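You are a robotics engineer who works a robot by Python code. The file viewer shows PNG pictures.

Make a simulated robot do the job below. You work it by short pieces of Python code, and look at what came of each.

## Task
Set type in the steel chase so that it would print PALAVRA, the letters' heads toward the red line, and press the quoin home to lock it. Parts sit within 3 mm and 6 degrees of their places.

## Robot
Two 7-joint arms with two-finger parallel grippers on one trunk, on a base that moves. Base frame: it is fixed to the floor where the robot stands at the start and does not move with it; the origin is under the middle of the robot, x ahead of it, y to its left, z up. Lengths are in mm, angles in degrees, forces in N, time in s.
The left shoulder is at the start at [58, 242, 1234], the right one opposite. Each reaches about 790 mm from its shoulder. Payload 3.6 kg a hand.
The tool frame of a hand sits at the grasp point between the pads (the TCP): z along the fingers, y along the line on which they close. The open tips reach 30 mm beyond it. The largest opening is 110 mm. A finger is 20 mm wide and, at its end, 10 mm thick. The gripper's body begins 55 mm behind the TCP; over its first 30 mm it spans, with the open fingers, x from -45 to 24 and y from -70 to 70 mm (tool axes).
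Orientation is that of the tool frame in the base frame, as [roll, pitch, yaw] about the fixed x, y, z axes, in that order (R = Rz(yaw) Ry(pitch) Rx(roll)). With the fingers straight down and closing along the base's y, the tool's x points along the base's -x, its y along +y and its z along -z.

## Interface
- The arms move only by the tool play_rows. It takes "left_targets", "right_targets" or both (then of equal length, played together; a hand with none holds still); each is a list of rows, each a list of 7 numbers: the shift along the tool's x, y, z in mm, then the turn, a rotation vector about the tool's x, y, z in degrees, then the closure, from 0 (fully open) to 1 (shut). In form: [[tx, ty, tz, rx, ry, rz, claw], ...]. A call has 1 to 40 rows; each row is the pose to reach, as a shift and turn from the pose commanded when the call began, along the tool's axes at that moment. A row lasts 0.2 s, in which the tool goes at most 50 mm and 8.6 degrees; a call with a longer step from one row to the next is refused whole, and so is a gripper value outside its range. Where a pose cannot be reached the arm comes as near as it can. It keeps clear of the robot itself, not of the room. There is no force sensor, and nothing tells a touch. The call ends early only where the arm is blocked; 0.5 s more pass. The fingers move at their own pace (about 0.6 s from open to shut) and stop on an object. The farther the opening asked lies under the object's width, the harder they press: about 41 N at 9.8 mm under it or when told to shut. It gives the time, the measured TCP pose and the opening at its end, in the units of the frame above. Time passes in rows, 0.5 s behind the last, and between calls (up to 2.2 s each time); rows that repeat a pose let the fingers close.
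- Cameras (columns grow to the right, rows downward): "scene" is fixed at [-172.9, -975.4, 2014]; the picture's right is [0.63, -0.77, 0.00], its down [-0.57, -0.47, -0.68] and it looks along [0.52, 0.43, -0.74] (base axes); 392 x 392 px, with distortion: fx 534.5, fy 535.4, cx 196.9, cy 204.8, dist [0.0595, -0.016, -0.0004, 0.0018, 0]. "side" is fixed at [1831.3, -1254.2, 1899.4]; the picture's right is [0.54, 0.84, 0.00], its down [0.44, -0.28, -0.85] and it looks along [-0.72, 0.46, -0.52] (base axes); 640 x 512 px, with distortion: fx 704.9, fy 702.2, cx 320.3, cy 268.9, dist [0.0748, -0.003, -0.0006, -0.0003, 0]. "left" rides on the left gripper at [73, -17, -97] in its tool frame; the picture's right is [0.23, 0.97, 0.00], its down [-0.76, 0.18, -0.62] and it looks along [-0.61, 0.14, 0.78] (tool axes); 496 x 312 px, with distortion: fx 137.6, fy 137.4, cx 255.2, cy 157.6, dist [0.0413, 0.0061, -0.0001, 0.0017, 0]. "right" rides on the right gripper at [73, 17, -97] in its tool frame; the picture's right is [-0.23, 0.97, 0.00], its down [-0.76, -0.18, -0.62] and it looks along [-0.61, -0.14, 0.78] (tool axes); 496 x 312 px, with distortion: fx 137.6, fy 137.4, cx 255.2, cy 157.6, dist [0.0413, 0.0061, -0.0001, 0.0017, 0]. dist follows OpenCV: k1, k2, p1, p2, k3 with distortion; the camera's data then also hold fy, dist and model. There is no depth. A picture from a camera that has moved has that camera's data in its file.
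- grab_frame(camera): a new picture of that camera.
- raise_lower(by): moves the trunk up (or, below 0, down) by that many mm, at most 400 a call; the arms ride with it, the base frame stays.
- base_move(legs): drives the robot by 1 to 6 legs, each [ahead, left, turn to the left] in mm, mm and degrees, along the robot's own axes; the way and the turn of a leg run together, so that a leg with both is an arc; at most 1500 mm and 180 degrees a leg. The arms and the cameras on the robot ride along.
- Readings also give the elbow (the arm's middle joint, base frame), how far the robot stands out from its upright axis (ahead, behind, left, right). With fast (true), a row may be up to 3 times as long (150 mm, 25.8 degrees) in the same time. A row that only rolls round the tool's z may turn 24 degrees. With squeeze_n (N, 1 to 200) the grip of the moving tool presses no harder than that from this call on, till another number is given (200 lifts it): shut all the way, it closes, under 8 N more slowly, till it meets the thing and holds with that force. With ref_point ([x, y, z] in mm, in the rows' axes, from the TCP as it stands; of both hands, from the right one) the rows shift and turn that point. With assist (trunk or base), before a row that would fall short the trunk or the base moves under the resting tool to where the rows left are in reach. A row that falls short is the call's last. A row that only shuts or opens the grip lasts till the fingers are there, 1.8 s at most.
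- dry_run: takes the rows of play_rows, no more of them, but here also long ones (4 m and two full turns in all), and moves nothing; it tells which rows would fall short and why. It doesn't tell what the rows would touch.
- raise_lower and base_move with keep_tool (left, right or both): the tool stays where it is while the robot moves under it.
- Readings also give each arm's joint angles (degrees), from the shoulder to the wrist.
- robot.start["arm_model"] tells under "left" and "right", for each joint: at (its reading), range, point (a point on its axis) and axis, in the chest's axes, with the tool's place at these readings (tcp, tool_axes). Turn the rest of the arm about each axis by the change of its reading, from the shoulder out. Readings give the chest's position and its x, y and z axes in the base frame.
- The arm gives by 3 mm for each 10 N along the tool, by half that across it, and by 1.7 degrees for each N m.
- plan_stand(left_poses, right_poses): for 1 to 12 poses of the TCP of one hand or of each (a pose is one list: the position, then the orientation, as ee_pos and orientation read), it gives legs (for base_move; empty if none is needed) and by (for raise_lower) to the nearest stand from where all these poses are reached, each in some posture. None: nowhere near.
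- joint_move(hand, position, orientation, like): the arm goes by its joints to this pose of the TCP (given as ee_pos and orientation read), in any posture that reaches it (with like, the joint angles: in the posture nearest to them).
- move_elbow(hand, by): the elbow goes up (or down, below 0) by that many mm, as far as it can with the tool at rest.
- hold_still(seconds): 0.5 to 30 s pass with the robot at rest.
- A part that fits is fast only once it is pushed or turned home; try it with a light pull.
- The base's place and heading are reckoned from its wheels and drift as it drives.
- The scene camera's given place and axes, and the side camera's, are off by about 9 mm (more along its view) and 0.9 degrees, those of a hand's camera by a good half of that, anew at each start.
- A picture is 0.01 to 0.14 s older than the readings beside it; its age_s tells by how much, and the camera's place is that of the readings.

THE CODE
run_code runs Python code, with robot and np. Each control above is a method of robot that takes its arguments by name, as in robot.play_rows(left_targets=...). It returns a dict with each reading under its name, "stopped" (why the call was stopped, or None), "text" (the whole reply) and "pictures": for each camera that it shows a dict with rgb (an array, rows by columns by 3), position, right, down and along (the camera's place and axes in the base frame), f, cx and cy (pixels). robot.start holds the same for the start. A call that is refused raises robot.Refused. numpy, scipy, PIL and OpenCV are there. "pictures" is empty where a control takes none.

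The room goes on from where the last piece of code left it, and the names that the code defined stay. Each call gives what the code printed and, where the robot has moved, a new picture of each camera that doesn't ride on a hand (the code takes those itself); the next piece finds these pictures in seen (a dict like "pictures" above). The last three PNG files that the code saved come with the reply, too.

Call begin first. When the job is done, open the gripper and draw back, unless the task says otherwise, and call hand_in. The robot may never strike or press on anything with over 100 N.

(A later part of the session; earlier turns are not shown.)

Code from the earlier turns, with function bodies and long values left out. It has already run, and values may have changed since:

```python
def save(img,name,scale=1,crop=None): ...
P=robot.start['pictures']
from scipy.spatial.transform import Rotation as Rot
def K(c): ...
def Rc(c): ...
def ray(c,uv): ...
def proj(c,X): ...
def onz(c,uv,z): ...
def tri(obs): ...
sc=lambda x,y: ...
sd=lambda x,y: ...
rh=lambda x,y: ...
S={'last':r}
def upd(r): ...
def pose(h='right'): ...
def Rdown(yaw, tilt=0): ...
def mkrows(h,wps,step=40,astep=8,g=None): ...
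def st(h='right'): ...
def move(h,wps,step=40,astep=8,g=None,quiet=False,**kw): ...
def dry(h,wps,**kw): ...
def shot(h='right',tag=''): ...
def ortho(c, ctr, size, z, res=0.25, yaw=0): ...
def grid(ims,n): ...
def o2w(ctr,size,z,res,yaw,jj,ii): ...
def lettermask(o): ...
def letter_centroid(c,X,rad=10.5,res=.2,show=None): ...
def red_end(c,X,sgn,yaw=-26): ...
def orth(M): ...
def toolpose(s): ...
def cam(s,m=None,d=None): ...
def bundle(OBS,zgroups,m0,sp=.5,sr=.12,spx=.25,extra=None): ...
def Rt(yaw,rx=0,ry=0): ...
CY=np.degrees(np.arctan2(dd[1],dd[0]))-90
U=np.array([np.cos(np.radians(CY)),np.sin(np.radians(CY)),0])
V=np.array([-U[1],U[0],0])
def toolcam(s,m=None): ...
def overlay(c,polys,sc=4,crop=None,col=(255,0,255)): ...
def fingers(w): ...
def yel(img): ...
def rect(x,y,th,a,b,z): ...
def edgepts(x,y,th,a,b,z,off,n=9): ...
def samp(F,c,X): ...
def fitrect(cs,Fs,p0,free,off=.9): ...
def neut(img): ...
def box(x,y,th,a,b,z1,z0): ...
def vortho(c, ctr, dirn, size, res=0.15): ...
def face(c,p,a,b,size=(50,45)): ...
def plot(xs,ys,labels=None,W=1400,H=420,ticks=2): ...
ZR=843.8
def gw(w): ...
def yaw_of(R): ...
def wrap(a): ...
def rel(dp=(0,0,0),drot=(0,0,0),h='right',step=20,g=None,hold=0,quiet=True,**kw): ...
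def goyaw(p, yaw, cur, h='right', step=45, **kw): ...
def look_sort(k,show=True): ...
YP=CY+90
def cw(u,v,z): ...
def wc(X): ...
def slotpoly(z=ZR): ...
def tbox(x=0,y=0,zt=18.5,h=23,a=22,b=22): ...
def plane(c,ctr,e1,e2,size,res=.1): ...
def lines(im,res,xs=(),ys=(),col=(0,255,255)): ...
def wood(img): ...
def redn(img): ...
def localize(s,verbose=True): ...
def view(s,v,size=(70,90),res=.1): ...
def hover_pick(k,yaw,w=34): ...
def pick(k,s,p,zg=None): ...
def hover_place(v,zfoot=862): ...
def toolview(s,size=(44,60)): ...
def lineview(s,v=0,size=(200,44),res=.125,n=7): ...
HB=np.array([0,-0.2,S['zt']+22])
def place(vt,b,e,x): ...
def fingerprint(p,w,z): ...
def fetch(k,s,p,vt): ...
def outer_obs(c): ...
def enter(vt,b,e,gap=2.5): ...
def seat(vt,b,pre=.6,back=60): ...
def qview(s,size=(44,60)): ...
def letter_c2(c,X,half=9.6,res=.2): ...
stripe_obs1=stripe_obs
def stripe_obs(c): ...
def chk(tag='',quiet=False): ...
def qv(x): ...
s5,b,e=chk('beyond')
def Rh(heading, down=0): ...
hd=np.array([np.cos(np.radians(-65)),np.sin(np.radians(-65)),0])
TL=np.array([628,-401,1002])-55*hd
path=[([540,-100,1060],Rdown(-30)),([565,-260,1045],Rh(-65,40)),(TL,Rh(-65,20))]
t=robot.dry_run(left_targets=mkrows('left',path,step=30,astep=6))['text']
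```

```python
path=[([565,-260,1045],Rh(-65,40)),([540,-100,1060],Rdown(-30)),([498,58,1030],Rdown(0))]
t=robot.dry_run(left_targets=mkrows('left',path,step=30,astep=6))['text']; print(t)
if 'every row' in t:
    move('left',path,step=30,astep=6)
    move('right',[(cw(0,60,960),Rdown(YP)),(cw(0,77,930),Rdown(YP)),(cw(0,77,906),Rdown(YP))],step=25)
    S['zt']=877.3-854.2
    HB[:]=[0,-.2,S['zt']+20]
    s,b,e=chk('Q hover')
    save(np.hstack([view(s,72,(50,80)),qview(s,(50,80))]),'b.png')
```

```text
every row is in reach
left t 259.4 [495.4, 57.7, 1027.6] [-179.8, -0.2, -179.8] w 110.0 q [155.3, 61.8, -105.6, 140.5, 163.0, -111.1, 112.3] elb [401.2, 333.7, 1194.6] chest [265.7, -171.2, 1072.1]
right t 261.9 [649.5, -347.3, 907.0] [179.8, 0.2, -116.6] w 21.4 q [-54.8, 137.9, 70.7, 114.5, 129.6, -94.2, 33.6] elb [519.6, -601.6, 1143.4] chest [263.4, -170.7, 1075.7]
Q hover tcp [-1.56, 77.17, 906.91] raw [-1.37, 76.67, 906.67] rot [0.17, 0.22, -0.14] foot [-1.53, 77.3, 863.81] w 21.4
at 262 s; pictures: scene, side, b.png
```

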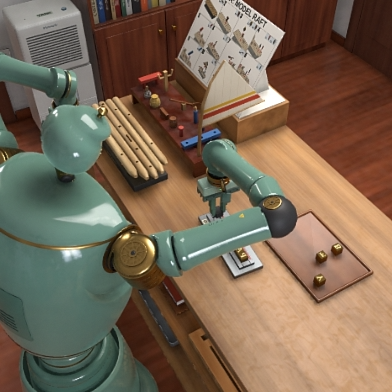

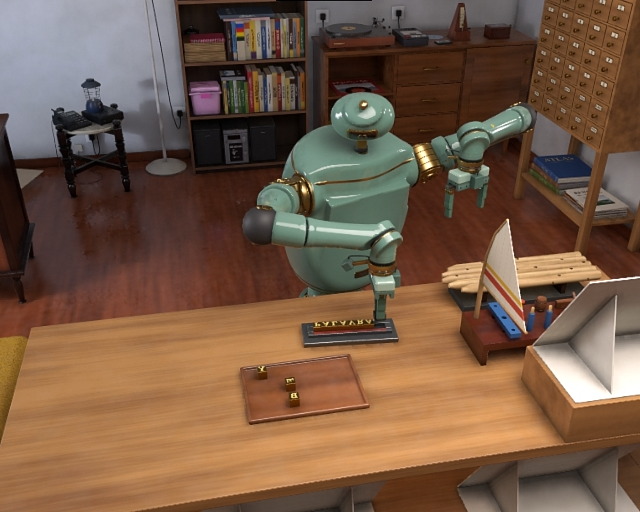

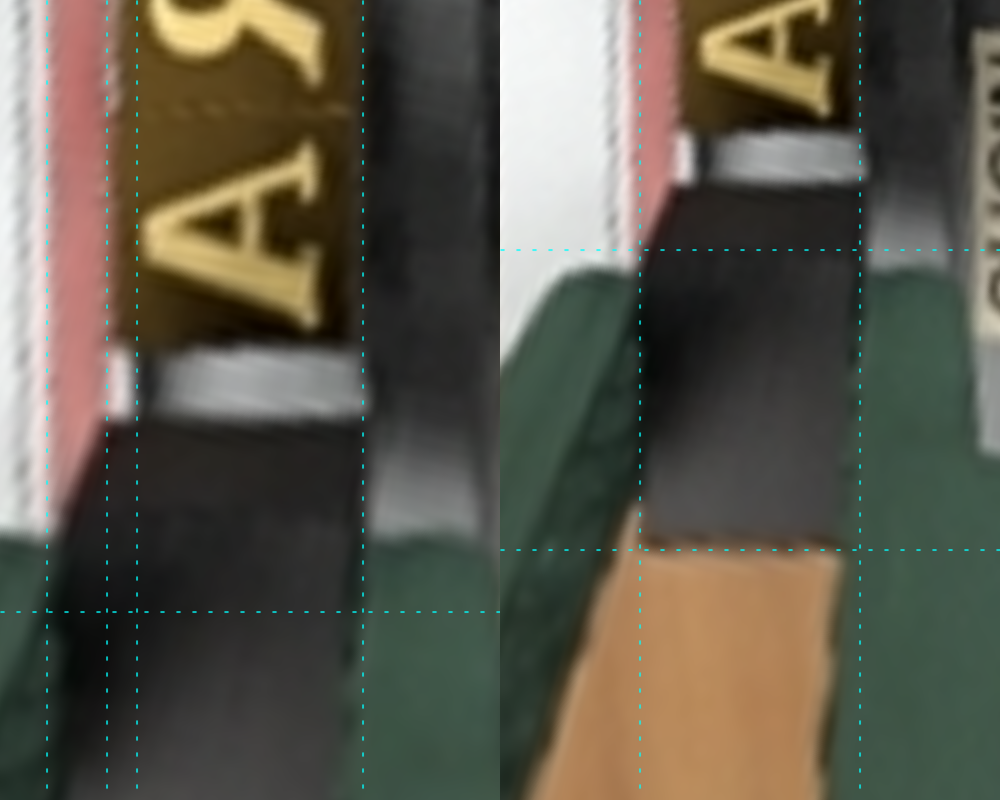

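```python
HB[0]=-.1; VQ=77.0
rel(-b[0]*U+(VQ-b[1])*V+np.array([0,0,847-b[2]]),-e*.6,step=5)
for it in range(4):
    s,b,e=chk('align')
    if abs(b[0])<.35 and abs(b[1]-VQ)<.5: break
    rel(-b[0]*.7*U+(VQ-b[1])*.7*V,step=5)
zc_=b[2]; seq=[]
rel([0,0,841-zc_],step=1.5); zc_=841
s,b,e=chk('down %.1f'%zc_)
for i in range(10):
    rel([0,0,-1],step=1); zc_-=1
    s,b,e=chk('down %.1f'%zc_); seq.append(s)
    if b[2]-zc_>3.5: break
save(np.hstack([qview(x,(34,70)) for x in seq[1::2]]),'b.png')
```

```text
align tcp [0.77, 77.24, 890.72] raw [0.15, 76.34, 889.92] rot [0.1, 0.28, -0.18] foot [0.76, 77.41, 847.62] w 21.4
align tcp [0.98, 77.23, 889.26] raw [0.79, 77.05, 888.64] rot [0.19, 0.21, -0.16] foot [1.02, 77.47, 846.16] w 21.4
align tcp [-0.52, 77.75, 889.9] raw [-0.03, 77.97, 889.77] rot [0.14, 0.18, -0.16] foot [-0.45, 77.95, 846.8] w 21.4
align tcp [0.63, 76.69, 889.88] raw [1.47, 76.89, 889.64] rot [0.2, 0.23, -0.17] foot [0.66, 76.93, 846.78] w 21.4
down 841.0 tcp [-0.18, 76.61, 883.34] raw [-0.26, 75.67, 882.68] rot [0.2, 0.2, -0.21] foot [-0.12, 76.86, 840.24] w 21.4
down 840.0 tcp [-0.12, 76.47, 882.76] raw [-0.25, 75.7, 882.03] rot [0.2, 0.24, -0.23] foot [-0.1, 76.72, 839.66] w 21.4
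down 839.0 tcp [-0.08, 76.44, 882.09] raw [-0.26, 76.14, 881.73] rot [0.28, 0.21, -0.27] foot [-0.04, 76.75, 838.99] w 21.4
down 838.0 tcp [0.14, 76.6, 880.82] raw [0.63, 76.76, 880.68] rot [0.13, 0.28, -0.23] foot [0.13, 76.79, 837.72] w 21.4
down 837.0 tcp [-0.35, 76.51, 879.74] raw [-0.42, 75.62, 879.04] rot [0.18, 0.15, -0.18] foot [-0.26, 76.75, 836.64] w 21.4
down 836.0 tcp [0.11, 76.75, 878.83] raw [0.76, 76.2, 878.39] rot [0.13, 0.28, -0.2] foot [0.1, 76.94, 835.73] w 21.4
down 835.0 tcp [0.04, 76.41, 878.67] raw [0.42, 76.14, 878.6] rot [0.21, 0.22, -0.18] foot [0.08, 76.67, 835.57] w 21.4
down 834.0 tcp [0.0, 77.85, 876.64] raw [0.14, 77.89, 876.11] rot [0.13, 0.21, -0.2] foot [0.04, 78.05, 833.54] w 21.4
down 833.0 tcp [0.07, 78.29, 876.76] raw [0.17, 78.19, 876.17] rot [0.15, 0.2, -0.21] foot [0.12, 78.5, 833.66] w 21.4
down 832.0 tcp [0.05, 78.27, 876.79] raw [0.16, 78.13, 876.17] rot [0.16, 0.19, -0.21] foot [0.11, 78.49, 833.69] w 21.4
down 831.0 tcp [0.01, 78.29, 876.74] raw [0.14, 78.15, 876.18] rot [0.16, 0.14, -0.21] foot [0.11, 78.51, 833.64] w 21.4
at 272 s; pictures: scene, side, b.png
```

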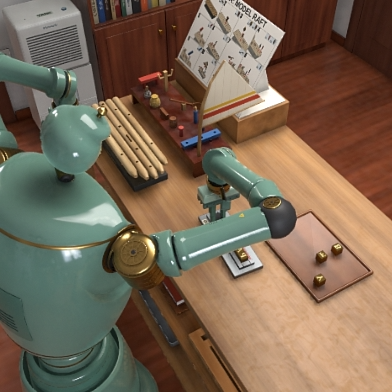

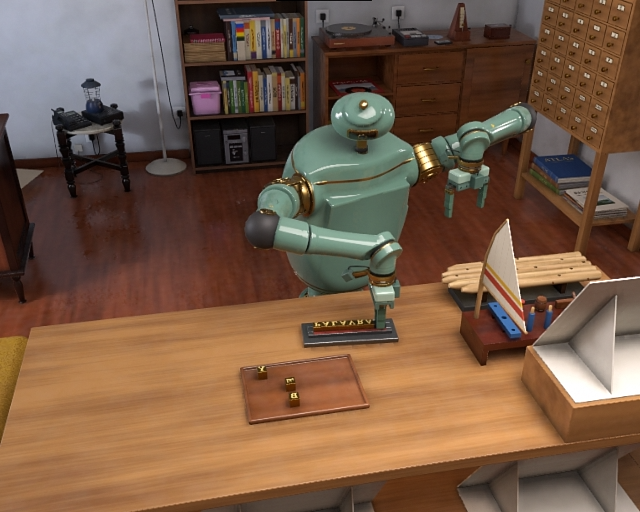

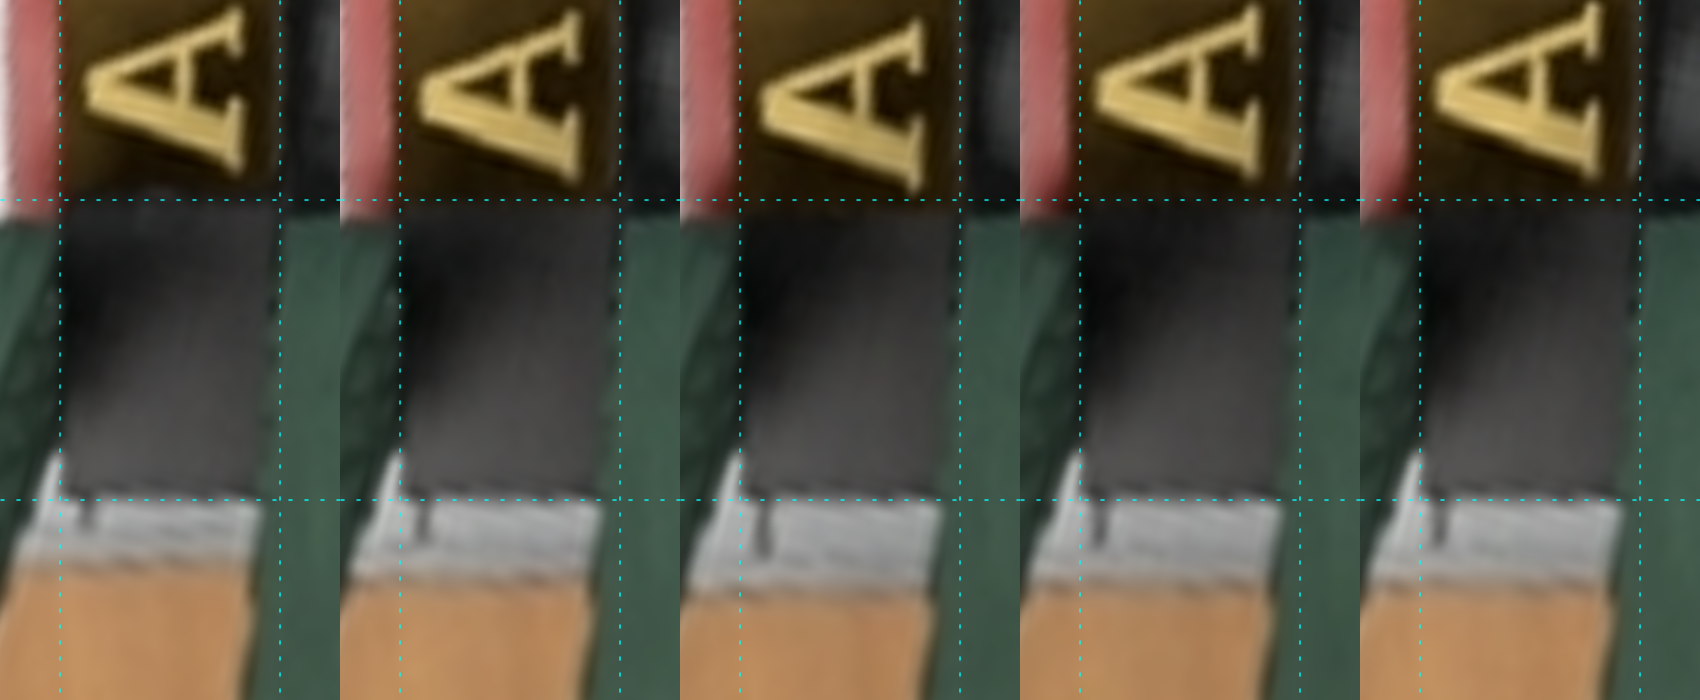

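```python
rel([0,0,-2.5],step=1,hold=2); zc_-=2.5
s,b,e=chk('push %.1f'%zc_)
rel([0,0,833.7-zc_],step=1); zc_=833.7
s,b,e=chk('neutral %.1f'%zc_); z0=b[2]; seq=[s]
for i in range(3):
    rel([0,0,.5],step=1); zc_+=.5
    s,b,e=chk('pull %.1f'%zc_); seq.append(s)
    if b[2]-z0>.8: break
save(np.hstack([qview(x,(34,70)) for x in seq]),'b.png')
```

```text
push 828.5 tcp [-0.02, 78.23, 876.81] raw [0.4, 77.73, 876.33] rot [0.23, 0.1, -0.19] foot [0.1, 78.51, 833.71] w 21.4
neutral 833.7 tcp [-0.02, 78.21, 876.83] raw [0.39, 77.73, 876.33] rot [0.24, 0.11, -0.19] foot [0.09, 78.49, 833.73] w 21.4
pull 834.2 tcp [-0.02, 78.2, 876.82] raw [0.41, 77.69, 876.33] rot [0.24, 0.12, -0.19] foot [0.09, 78.48, 833.72] w 21.4
pull 834.7 tcp [-0.01, 78.2, 876.8] raw [0.41, 77.69, 876.34] rot [0.24, 0.12, -0.19] foot [0.1, 78.48, 833.7] w 21.4
pull 835.2 tcp [-0.01, 78.22, 876.82] raw [0.4, 77.69, 876.33] rot [0.24, 0.12, -0.19] foot [0.09, 78.5, 833.72] w 21.4
at 276 s; pictures: scene, side, b.png
```

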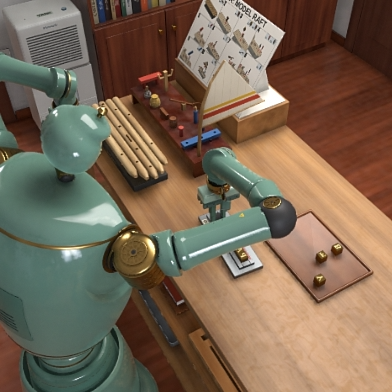

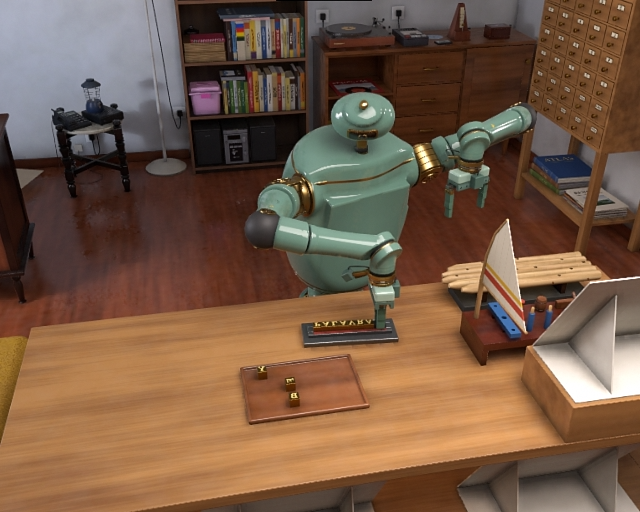

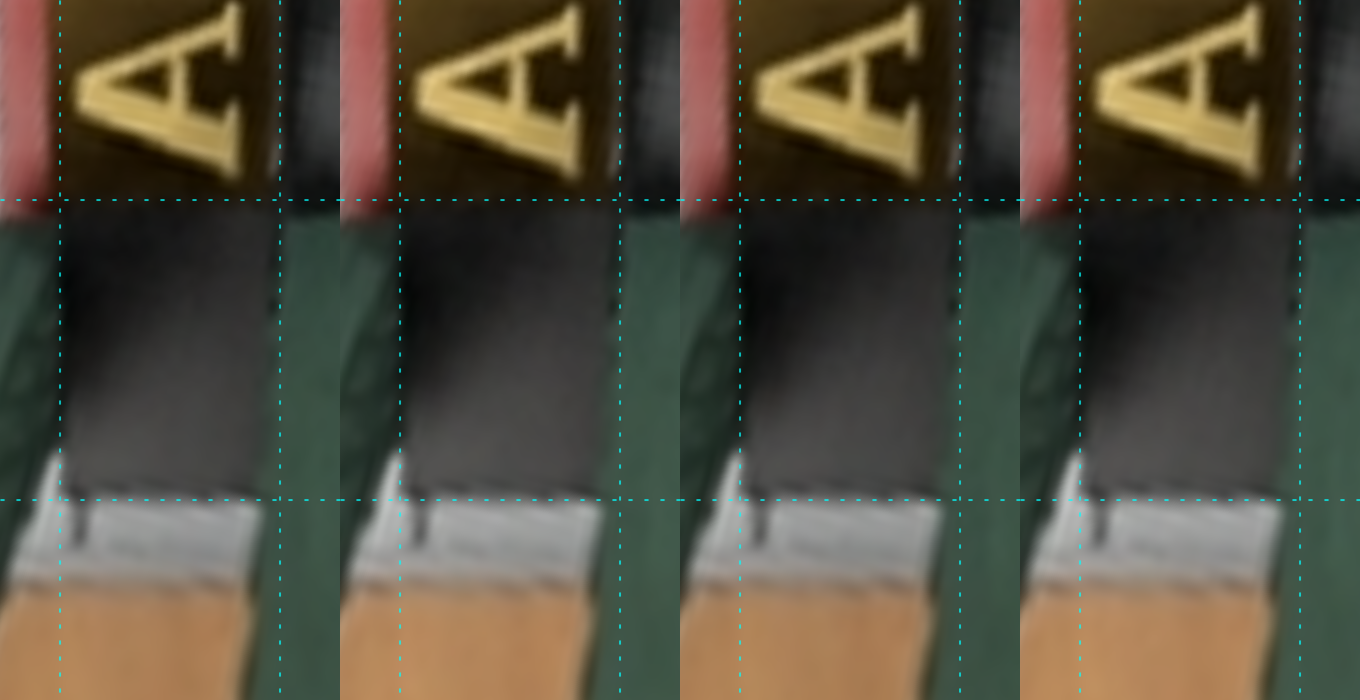

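```python
rel(1.5*V+[0,0,-1.5],step=1); zc_-=1.5
s,b,e=chk('neutral')
rel([0,0,-5],step=1,hold=3)
s,b,e=chk('press')
rel([0,0,4.5],step=1.5)
s,b,e=chk('eased')
rel(g=gw(32),hold=3)
sa,b,e=chk('released')
rel([0,0,22],step=8)
sb,b,e=chk('above')
save(np.hstack([qv(x) for x in (s,sa,sb)]),'a.png')
```

```text
neutral tcp [-0.01, 78.22, 876.84] raw [0.4, 77.68, 876.33] rot [0.23, 0.12, -0.17] foot [0.09, 78.5, 833.74] w 21.4
press tcp [-0.02, 78.22, 876.8] raw [0.4, 77.72, 876.33] rot [0.23, 0.1, -0.19] foot [0.11, 78.49, 833.7] w 21.4
eased tcp [0.02, 78.24, 876.82] raw [0.42, 77.74, 876.32] rot [0.23, 0.12, -0.19] foot [0.13, 78.51, 833.72] w 21.4
released tcp [0.32, 78.17, 875.85] raw [0.89, 77.94, 875.81] rot [0.21, 0.11, -0.21] foot [0.44, 78.43, 832.75] w 32.4
above tcp [-0.8, 78.23, 897.5] raw [-0.59, 77.35, 897.33] rot [0.31, 0.09, -0.17] foot [-0.66, 78.57, 854.4] w 32.4
at 281 s; pictures: scene, side, a.png
```

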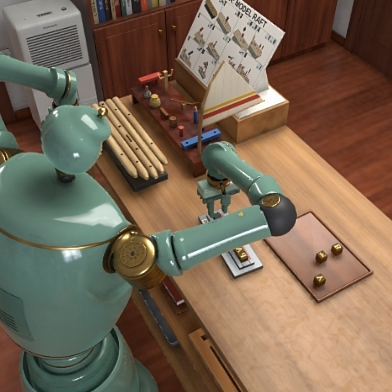

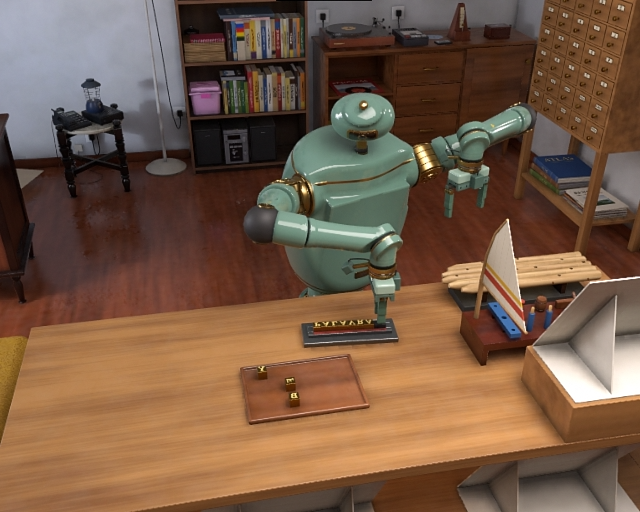

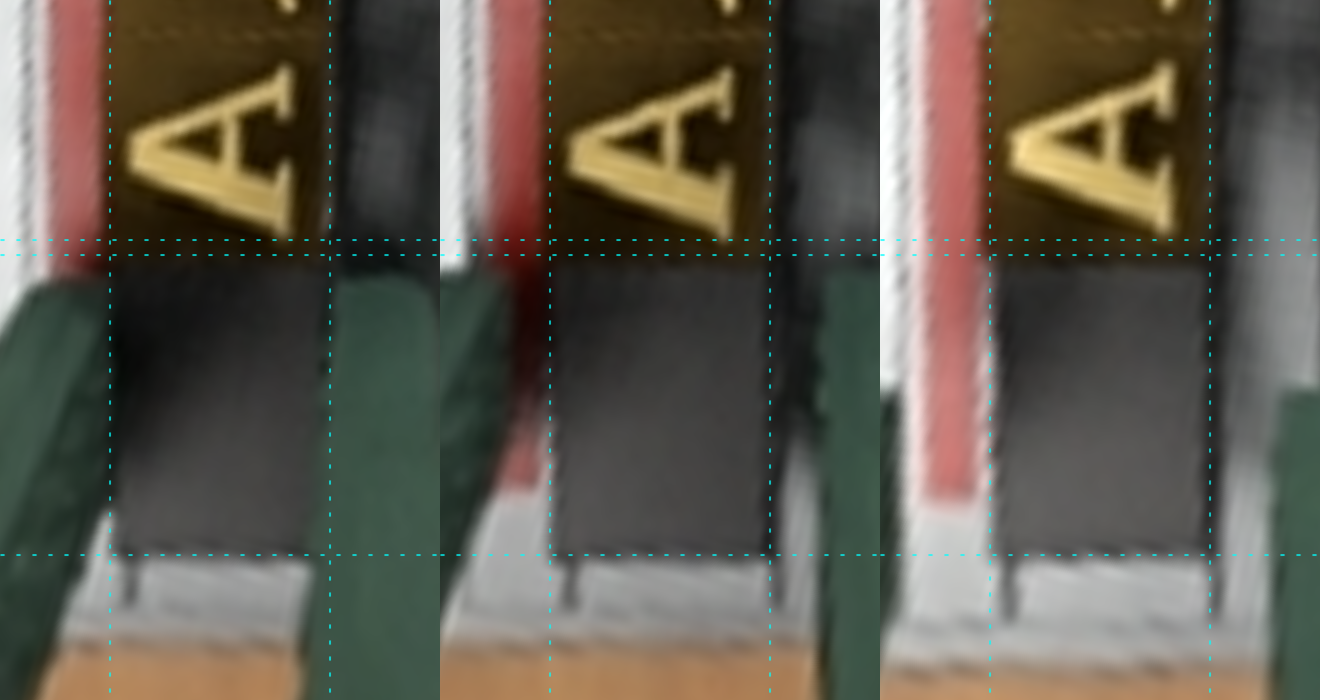

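```python
HB[:]=[0,-.2,30]
rel(g=1,hold=4,squeeze_n=20)
s,b,e=chk('shut')
rel(-b[0]*U+(106.5-b[1])*V,step=10)
s,b,e=chk('beyond end')
rel(-b[0]*.5*U+(106.0-b[1])*V+np.array([0,0,848-b[2]]),step=4)
s,b,e=chk('beside'); seq=[s]; vc=b[1]
while vc>101.9:
    rel(-.8*V,step=1); vc-=.8
    s,b,e=chk('aim %.1f'%vc); seq.append(s)
rel(4*V,step=1.5)
s,b,e=chk('back'); seq.append(s)
def qv2(x): return lines(plane(cam(x),cw(0,78,854.2),-U,V,(30,60),.1),.1,(),(61-78,63.2-78,93.2-78))
save(np.hstack([qv2(x) for x in (seq[0],seq[2],seq[-3],seq[-2],seq[-1])]),'a.png')
```

```text
shut tcp [-0.22, 78.26, 898.29] raw [0.13, 77.63, 898.24] rot [0.2, 0.28, -0.12] foot [-0.17, 78.36, 868.29] w 0.0
beyond end tcp [-0.23, 106.16, 897.88] raw [0.01, 105.77, 897.9] rot [0.21, 0.25, -0.11] foot [-0.16, 106.27, 867.88] w 0.0
beside tcp [0.3, 105.82, 876.72] raw [-0.29, 105.37, 876.44] rot [0.14, 0.34, -0.08] foot [0.32, 105.9, 846.72] w 0.0
aim 105.1 tcp [-0.15, 105.04, 878.19] raw [-0.08, 104.62, 878.33] rot [0.2, 0.29, -0.12] foot [-0.1, 105.14, 848.19] w 0.0
aim 104.3 tcp [0.22, 104.22, 877.02] raw [1.09, 103.61, 876.89] rot [0.2, 0.31, -0.12] foot [0.25, 104.33, 847.02] w 0.0
aim 103.5 tcp [0.14, 103.48, 877.68] raw [0.39, 103.47, 877.69] rot [0.2, 0.32, -0.14] foot [0.17, 103.59, 847.68] w 0.0
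aim 102.7 tcp [0.24, 102.95, 877.39] raw [0.42, 102.99, 877.35] rot [0.22, 0.31, -0.15] foot [0.28, 103.07, 847.39] w 0.0
aim 101.9 tcp [0.2, 102.94, 877.32] raw [0.45, 103.01, 877.3] rot [0.22, 0.32, -0.13] foot [0.23, 103.06, 847.32] w 0.0
back tcp [-0.4, 105.52, 877.46] raw [-0.65, 105.0, 877.35] rot [0.13, 0.27, -0.11] foot [-0.34, 105.59, 847.46] w 0.0
at 289 s; pictures: scene, side, a.png
```

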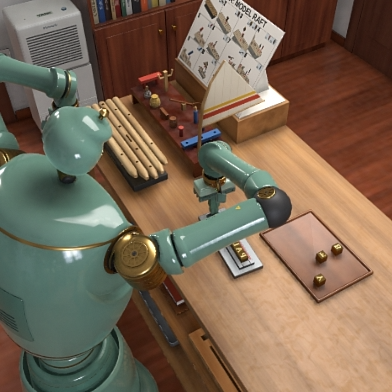

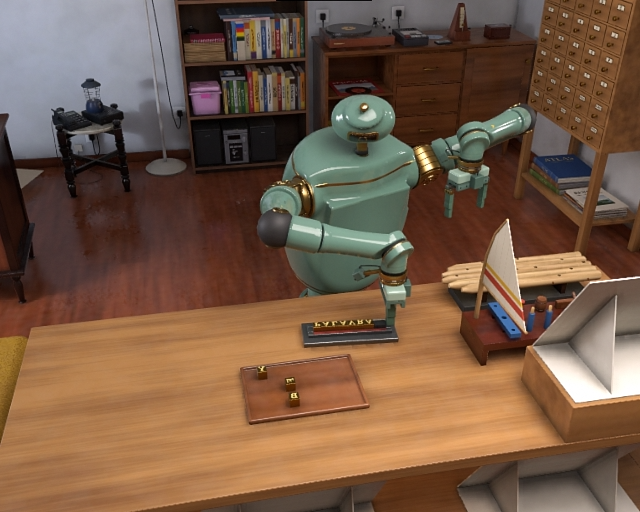

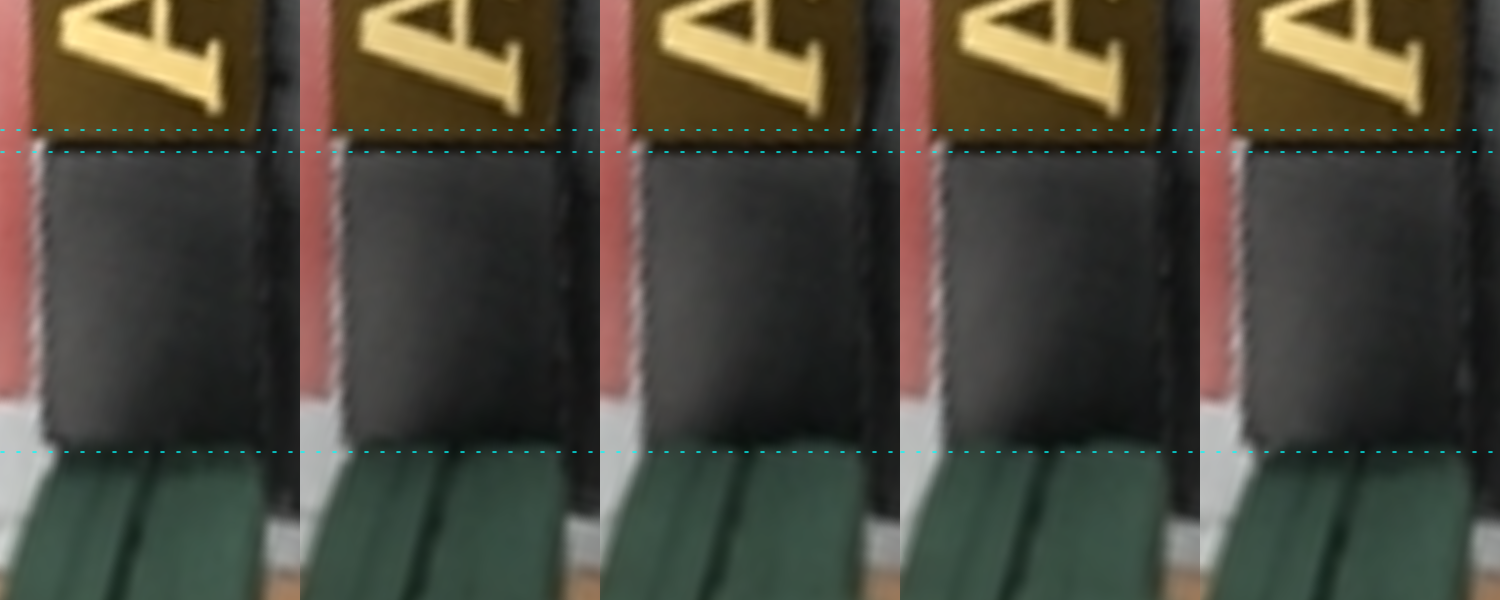

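```python
rel(2*V+[0,0,35],step=8)
S['yaw']=YP
stripe_obs=stripe_obs1
goyaw(cw(45,60,912),CY,YP,g=0)
fin=[]
for v in (60,0,-60):
    move('right',[(cw(45,v,910),Rdown(CY))],step=30,quiet=True)
    s=shot(tag='final'); localize(s); fin.append(s)
save(np.vstack([lineview(x) for x in fin]),'a.png')
for i,n in enumerate('PALAVRA'):
    ob=[]
    for q in fin:
        c=cam(q); X=cw(0,-82.1+22.03*i,858.8); ob.append((c,proj(c,letter_c2(c,X))[0]))
    X,er=tri(ob); print(n,wc(X),np.abs(er).max())
save(ortho(cam(fin[1]),cw(0,0,0),(220,70),857,res=.15,yaw=CY)[:,::-1],'b.png')
```

```text
right t 293.0 [682.5, -381.7, 911.8] [-179.9, 0.0, 153.5] w 109.9 q [-40.8, 140.5, 52.6, 107.9, 134.7, -82.7, 106.4] elb [506.0, -594.4, 1191.7] chest [265.9, -170.7, 1071.3]
loc uvz [45.04, 60.3, 910.83] raw [45.14, 61.18, 909.69] rot(U,V,z) [-0.07, -0.12, -89.97] n 55 ends [-93.2, 93.2] rms 0.39
loc uvz [45.04, -0.72, 910.73] raw [45.56, -0.41, 910.64] rot(U,V,z) [0.08, 0.0, -89.97] n 54 ends [-93.2, 93.2] rms 0.77
loc uvz [43.32, -60.98, 908.57] raw [43.67, -61.07, 908.79] rot(U,V,z) [0.11, 0.1, -90.43] n 53 ends [-93.2, 93.2] rms 1.03
P [  0.8 -82.7 858.6] 0.3
A [ -1.1 -59.7 858.2] 0.2
L [ -1.  -39.9 858.6] 0.1
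A [ -1.1 -15.3 858.7] 0.2
V [  1.3   5.5 858. ] 0.3
R [ -0.2  27.4 858.3] 0.3
A [ -0.4  51.  858.4] 0.3
at 295 s; pictures: scene, side, a.png, b.png
```

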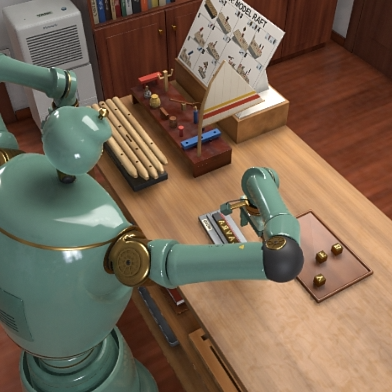

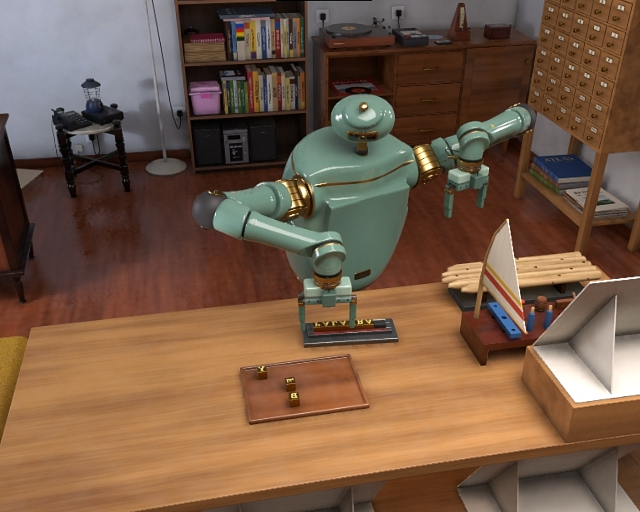

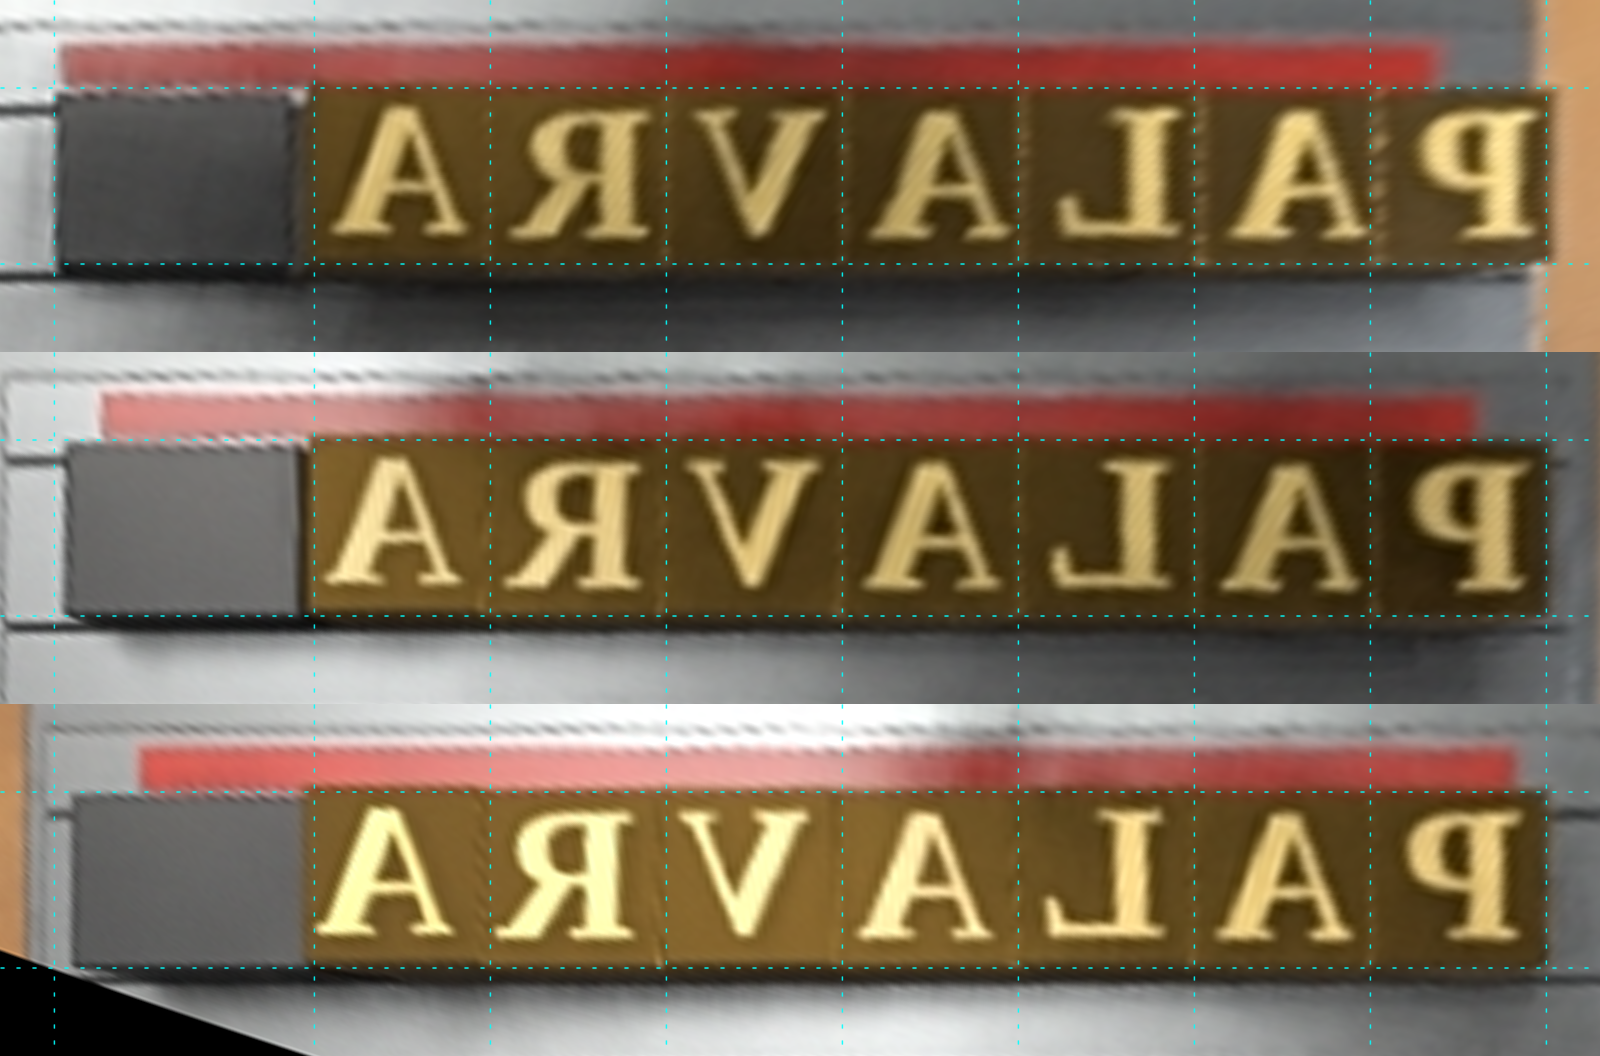

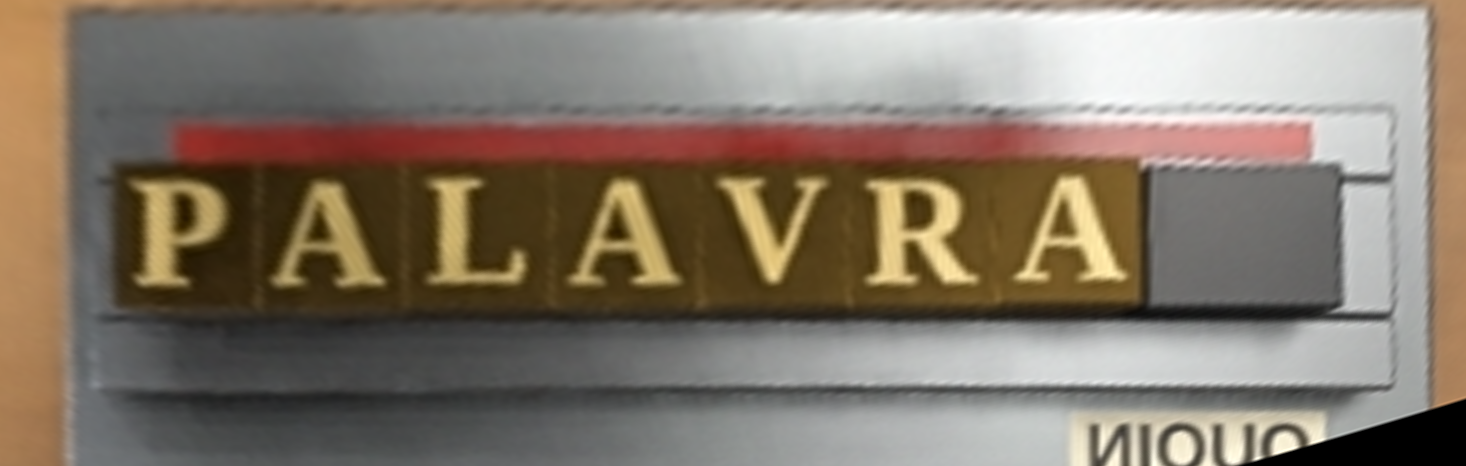

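```python
move('right',[(cw(45,-60,1000),Rdown(CY)),([520,-640,1040],Rdown(-10))],step=35)
r=upd(robot.hold_still(seconds=2))
a=robot.grab_frame(camera='side')['pictures']['side']['rgb']
save(np.vstack([P['side']['rgb'][210:450,220:640],a[210:450,220:640]]),'a.png',3)
print(r['left_width'],r['right_width'])
```

```text
right t 298.0 [521.9, -640.5, 1041.0] [179.9, -0.1, 169.9] w 109.9 q [58.2, 103.6, -17.4, 116.0, 164.1, -138.4, 85.2] elb [263.1, -721.3, 1133.5] chest [267.0, -169.4, 1070.4]
110.0 109.9
at 300 s; pictures: scene, side, a.png
```

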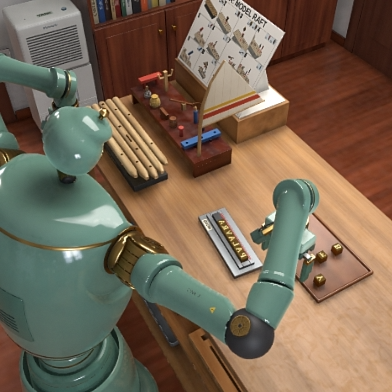

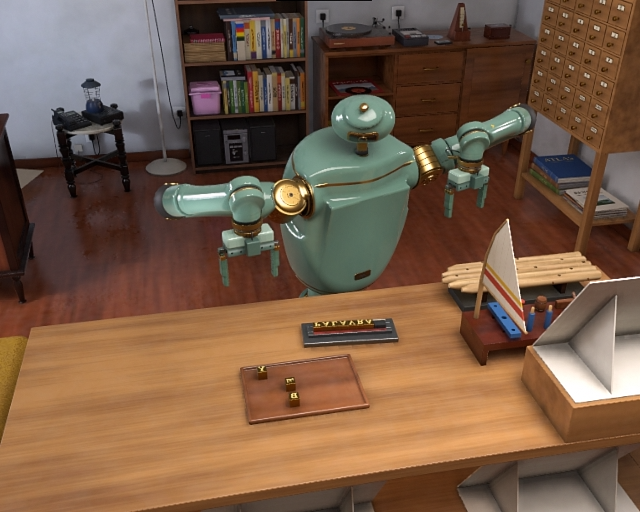

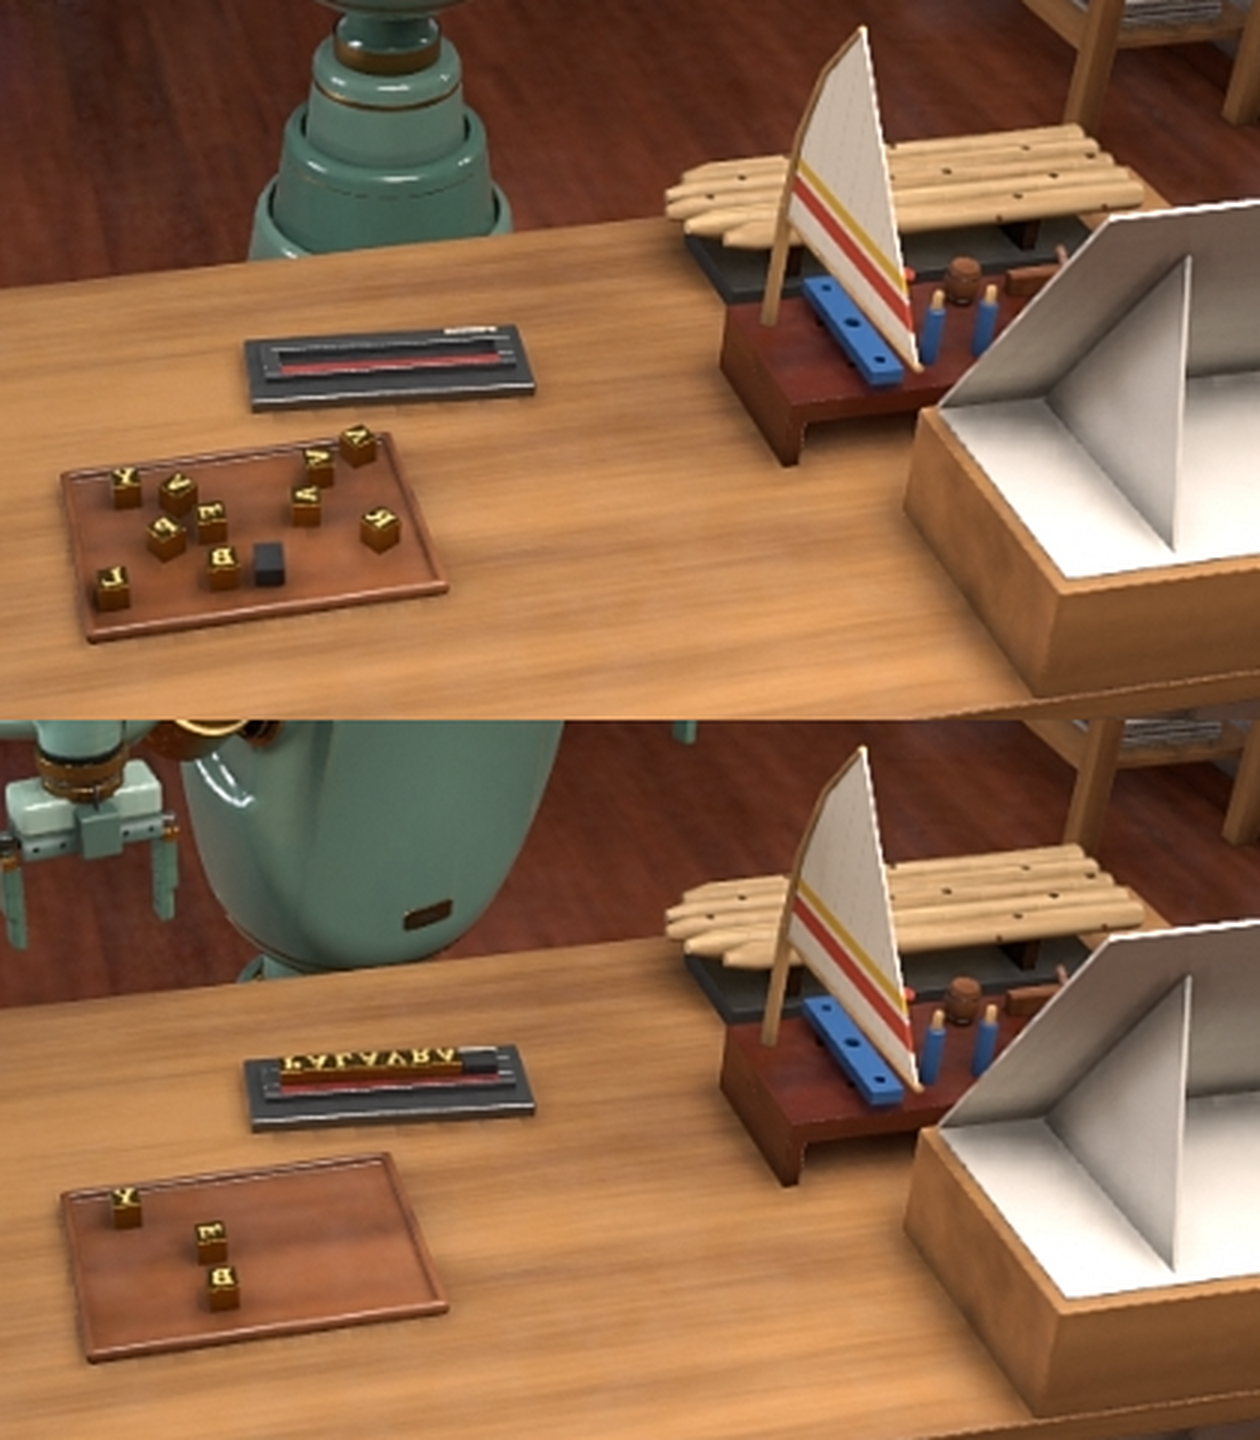

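Request:
hand_in()

```text
Handed in.
```

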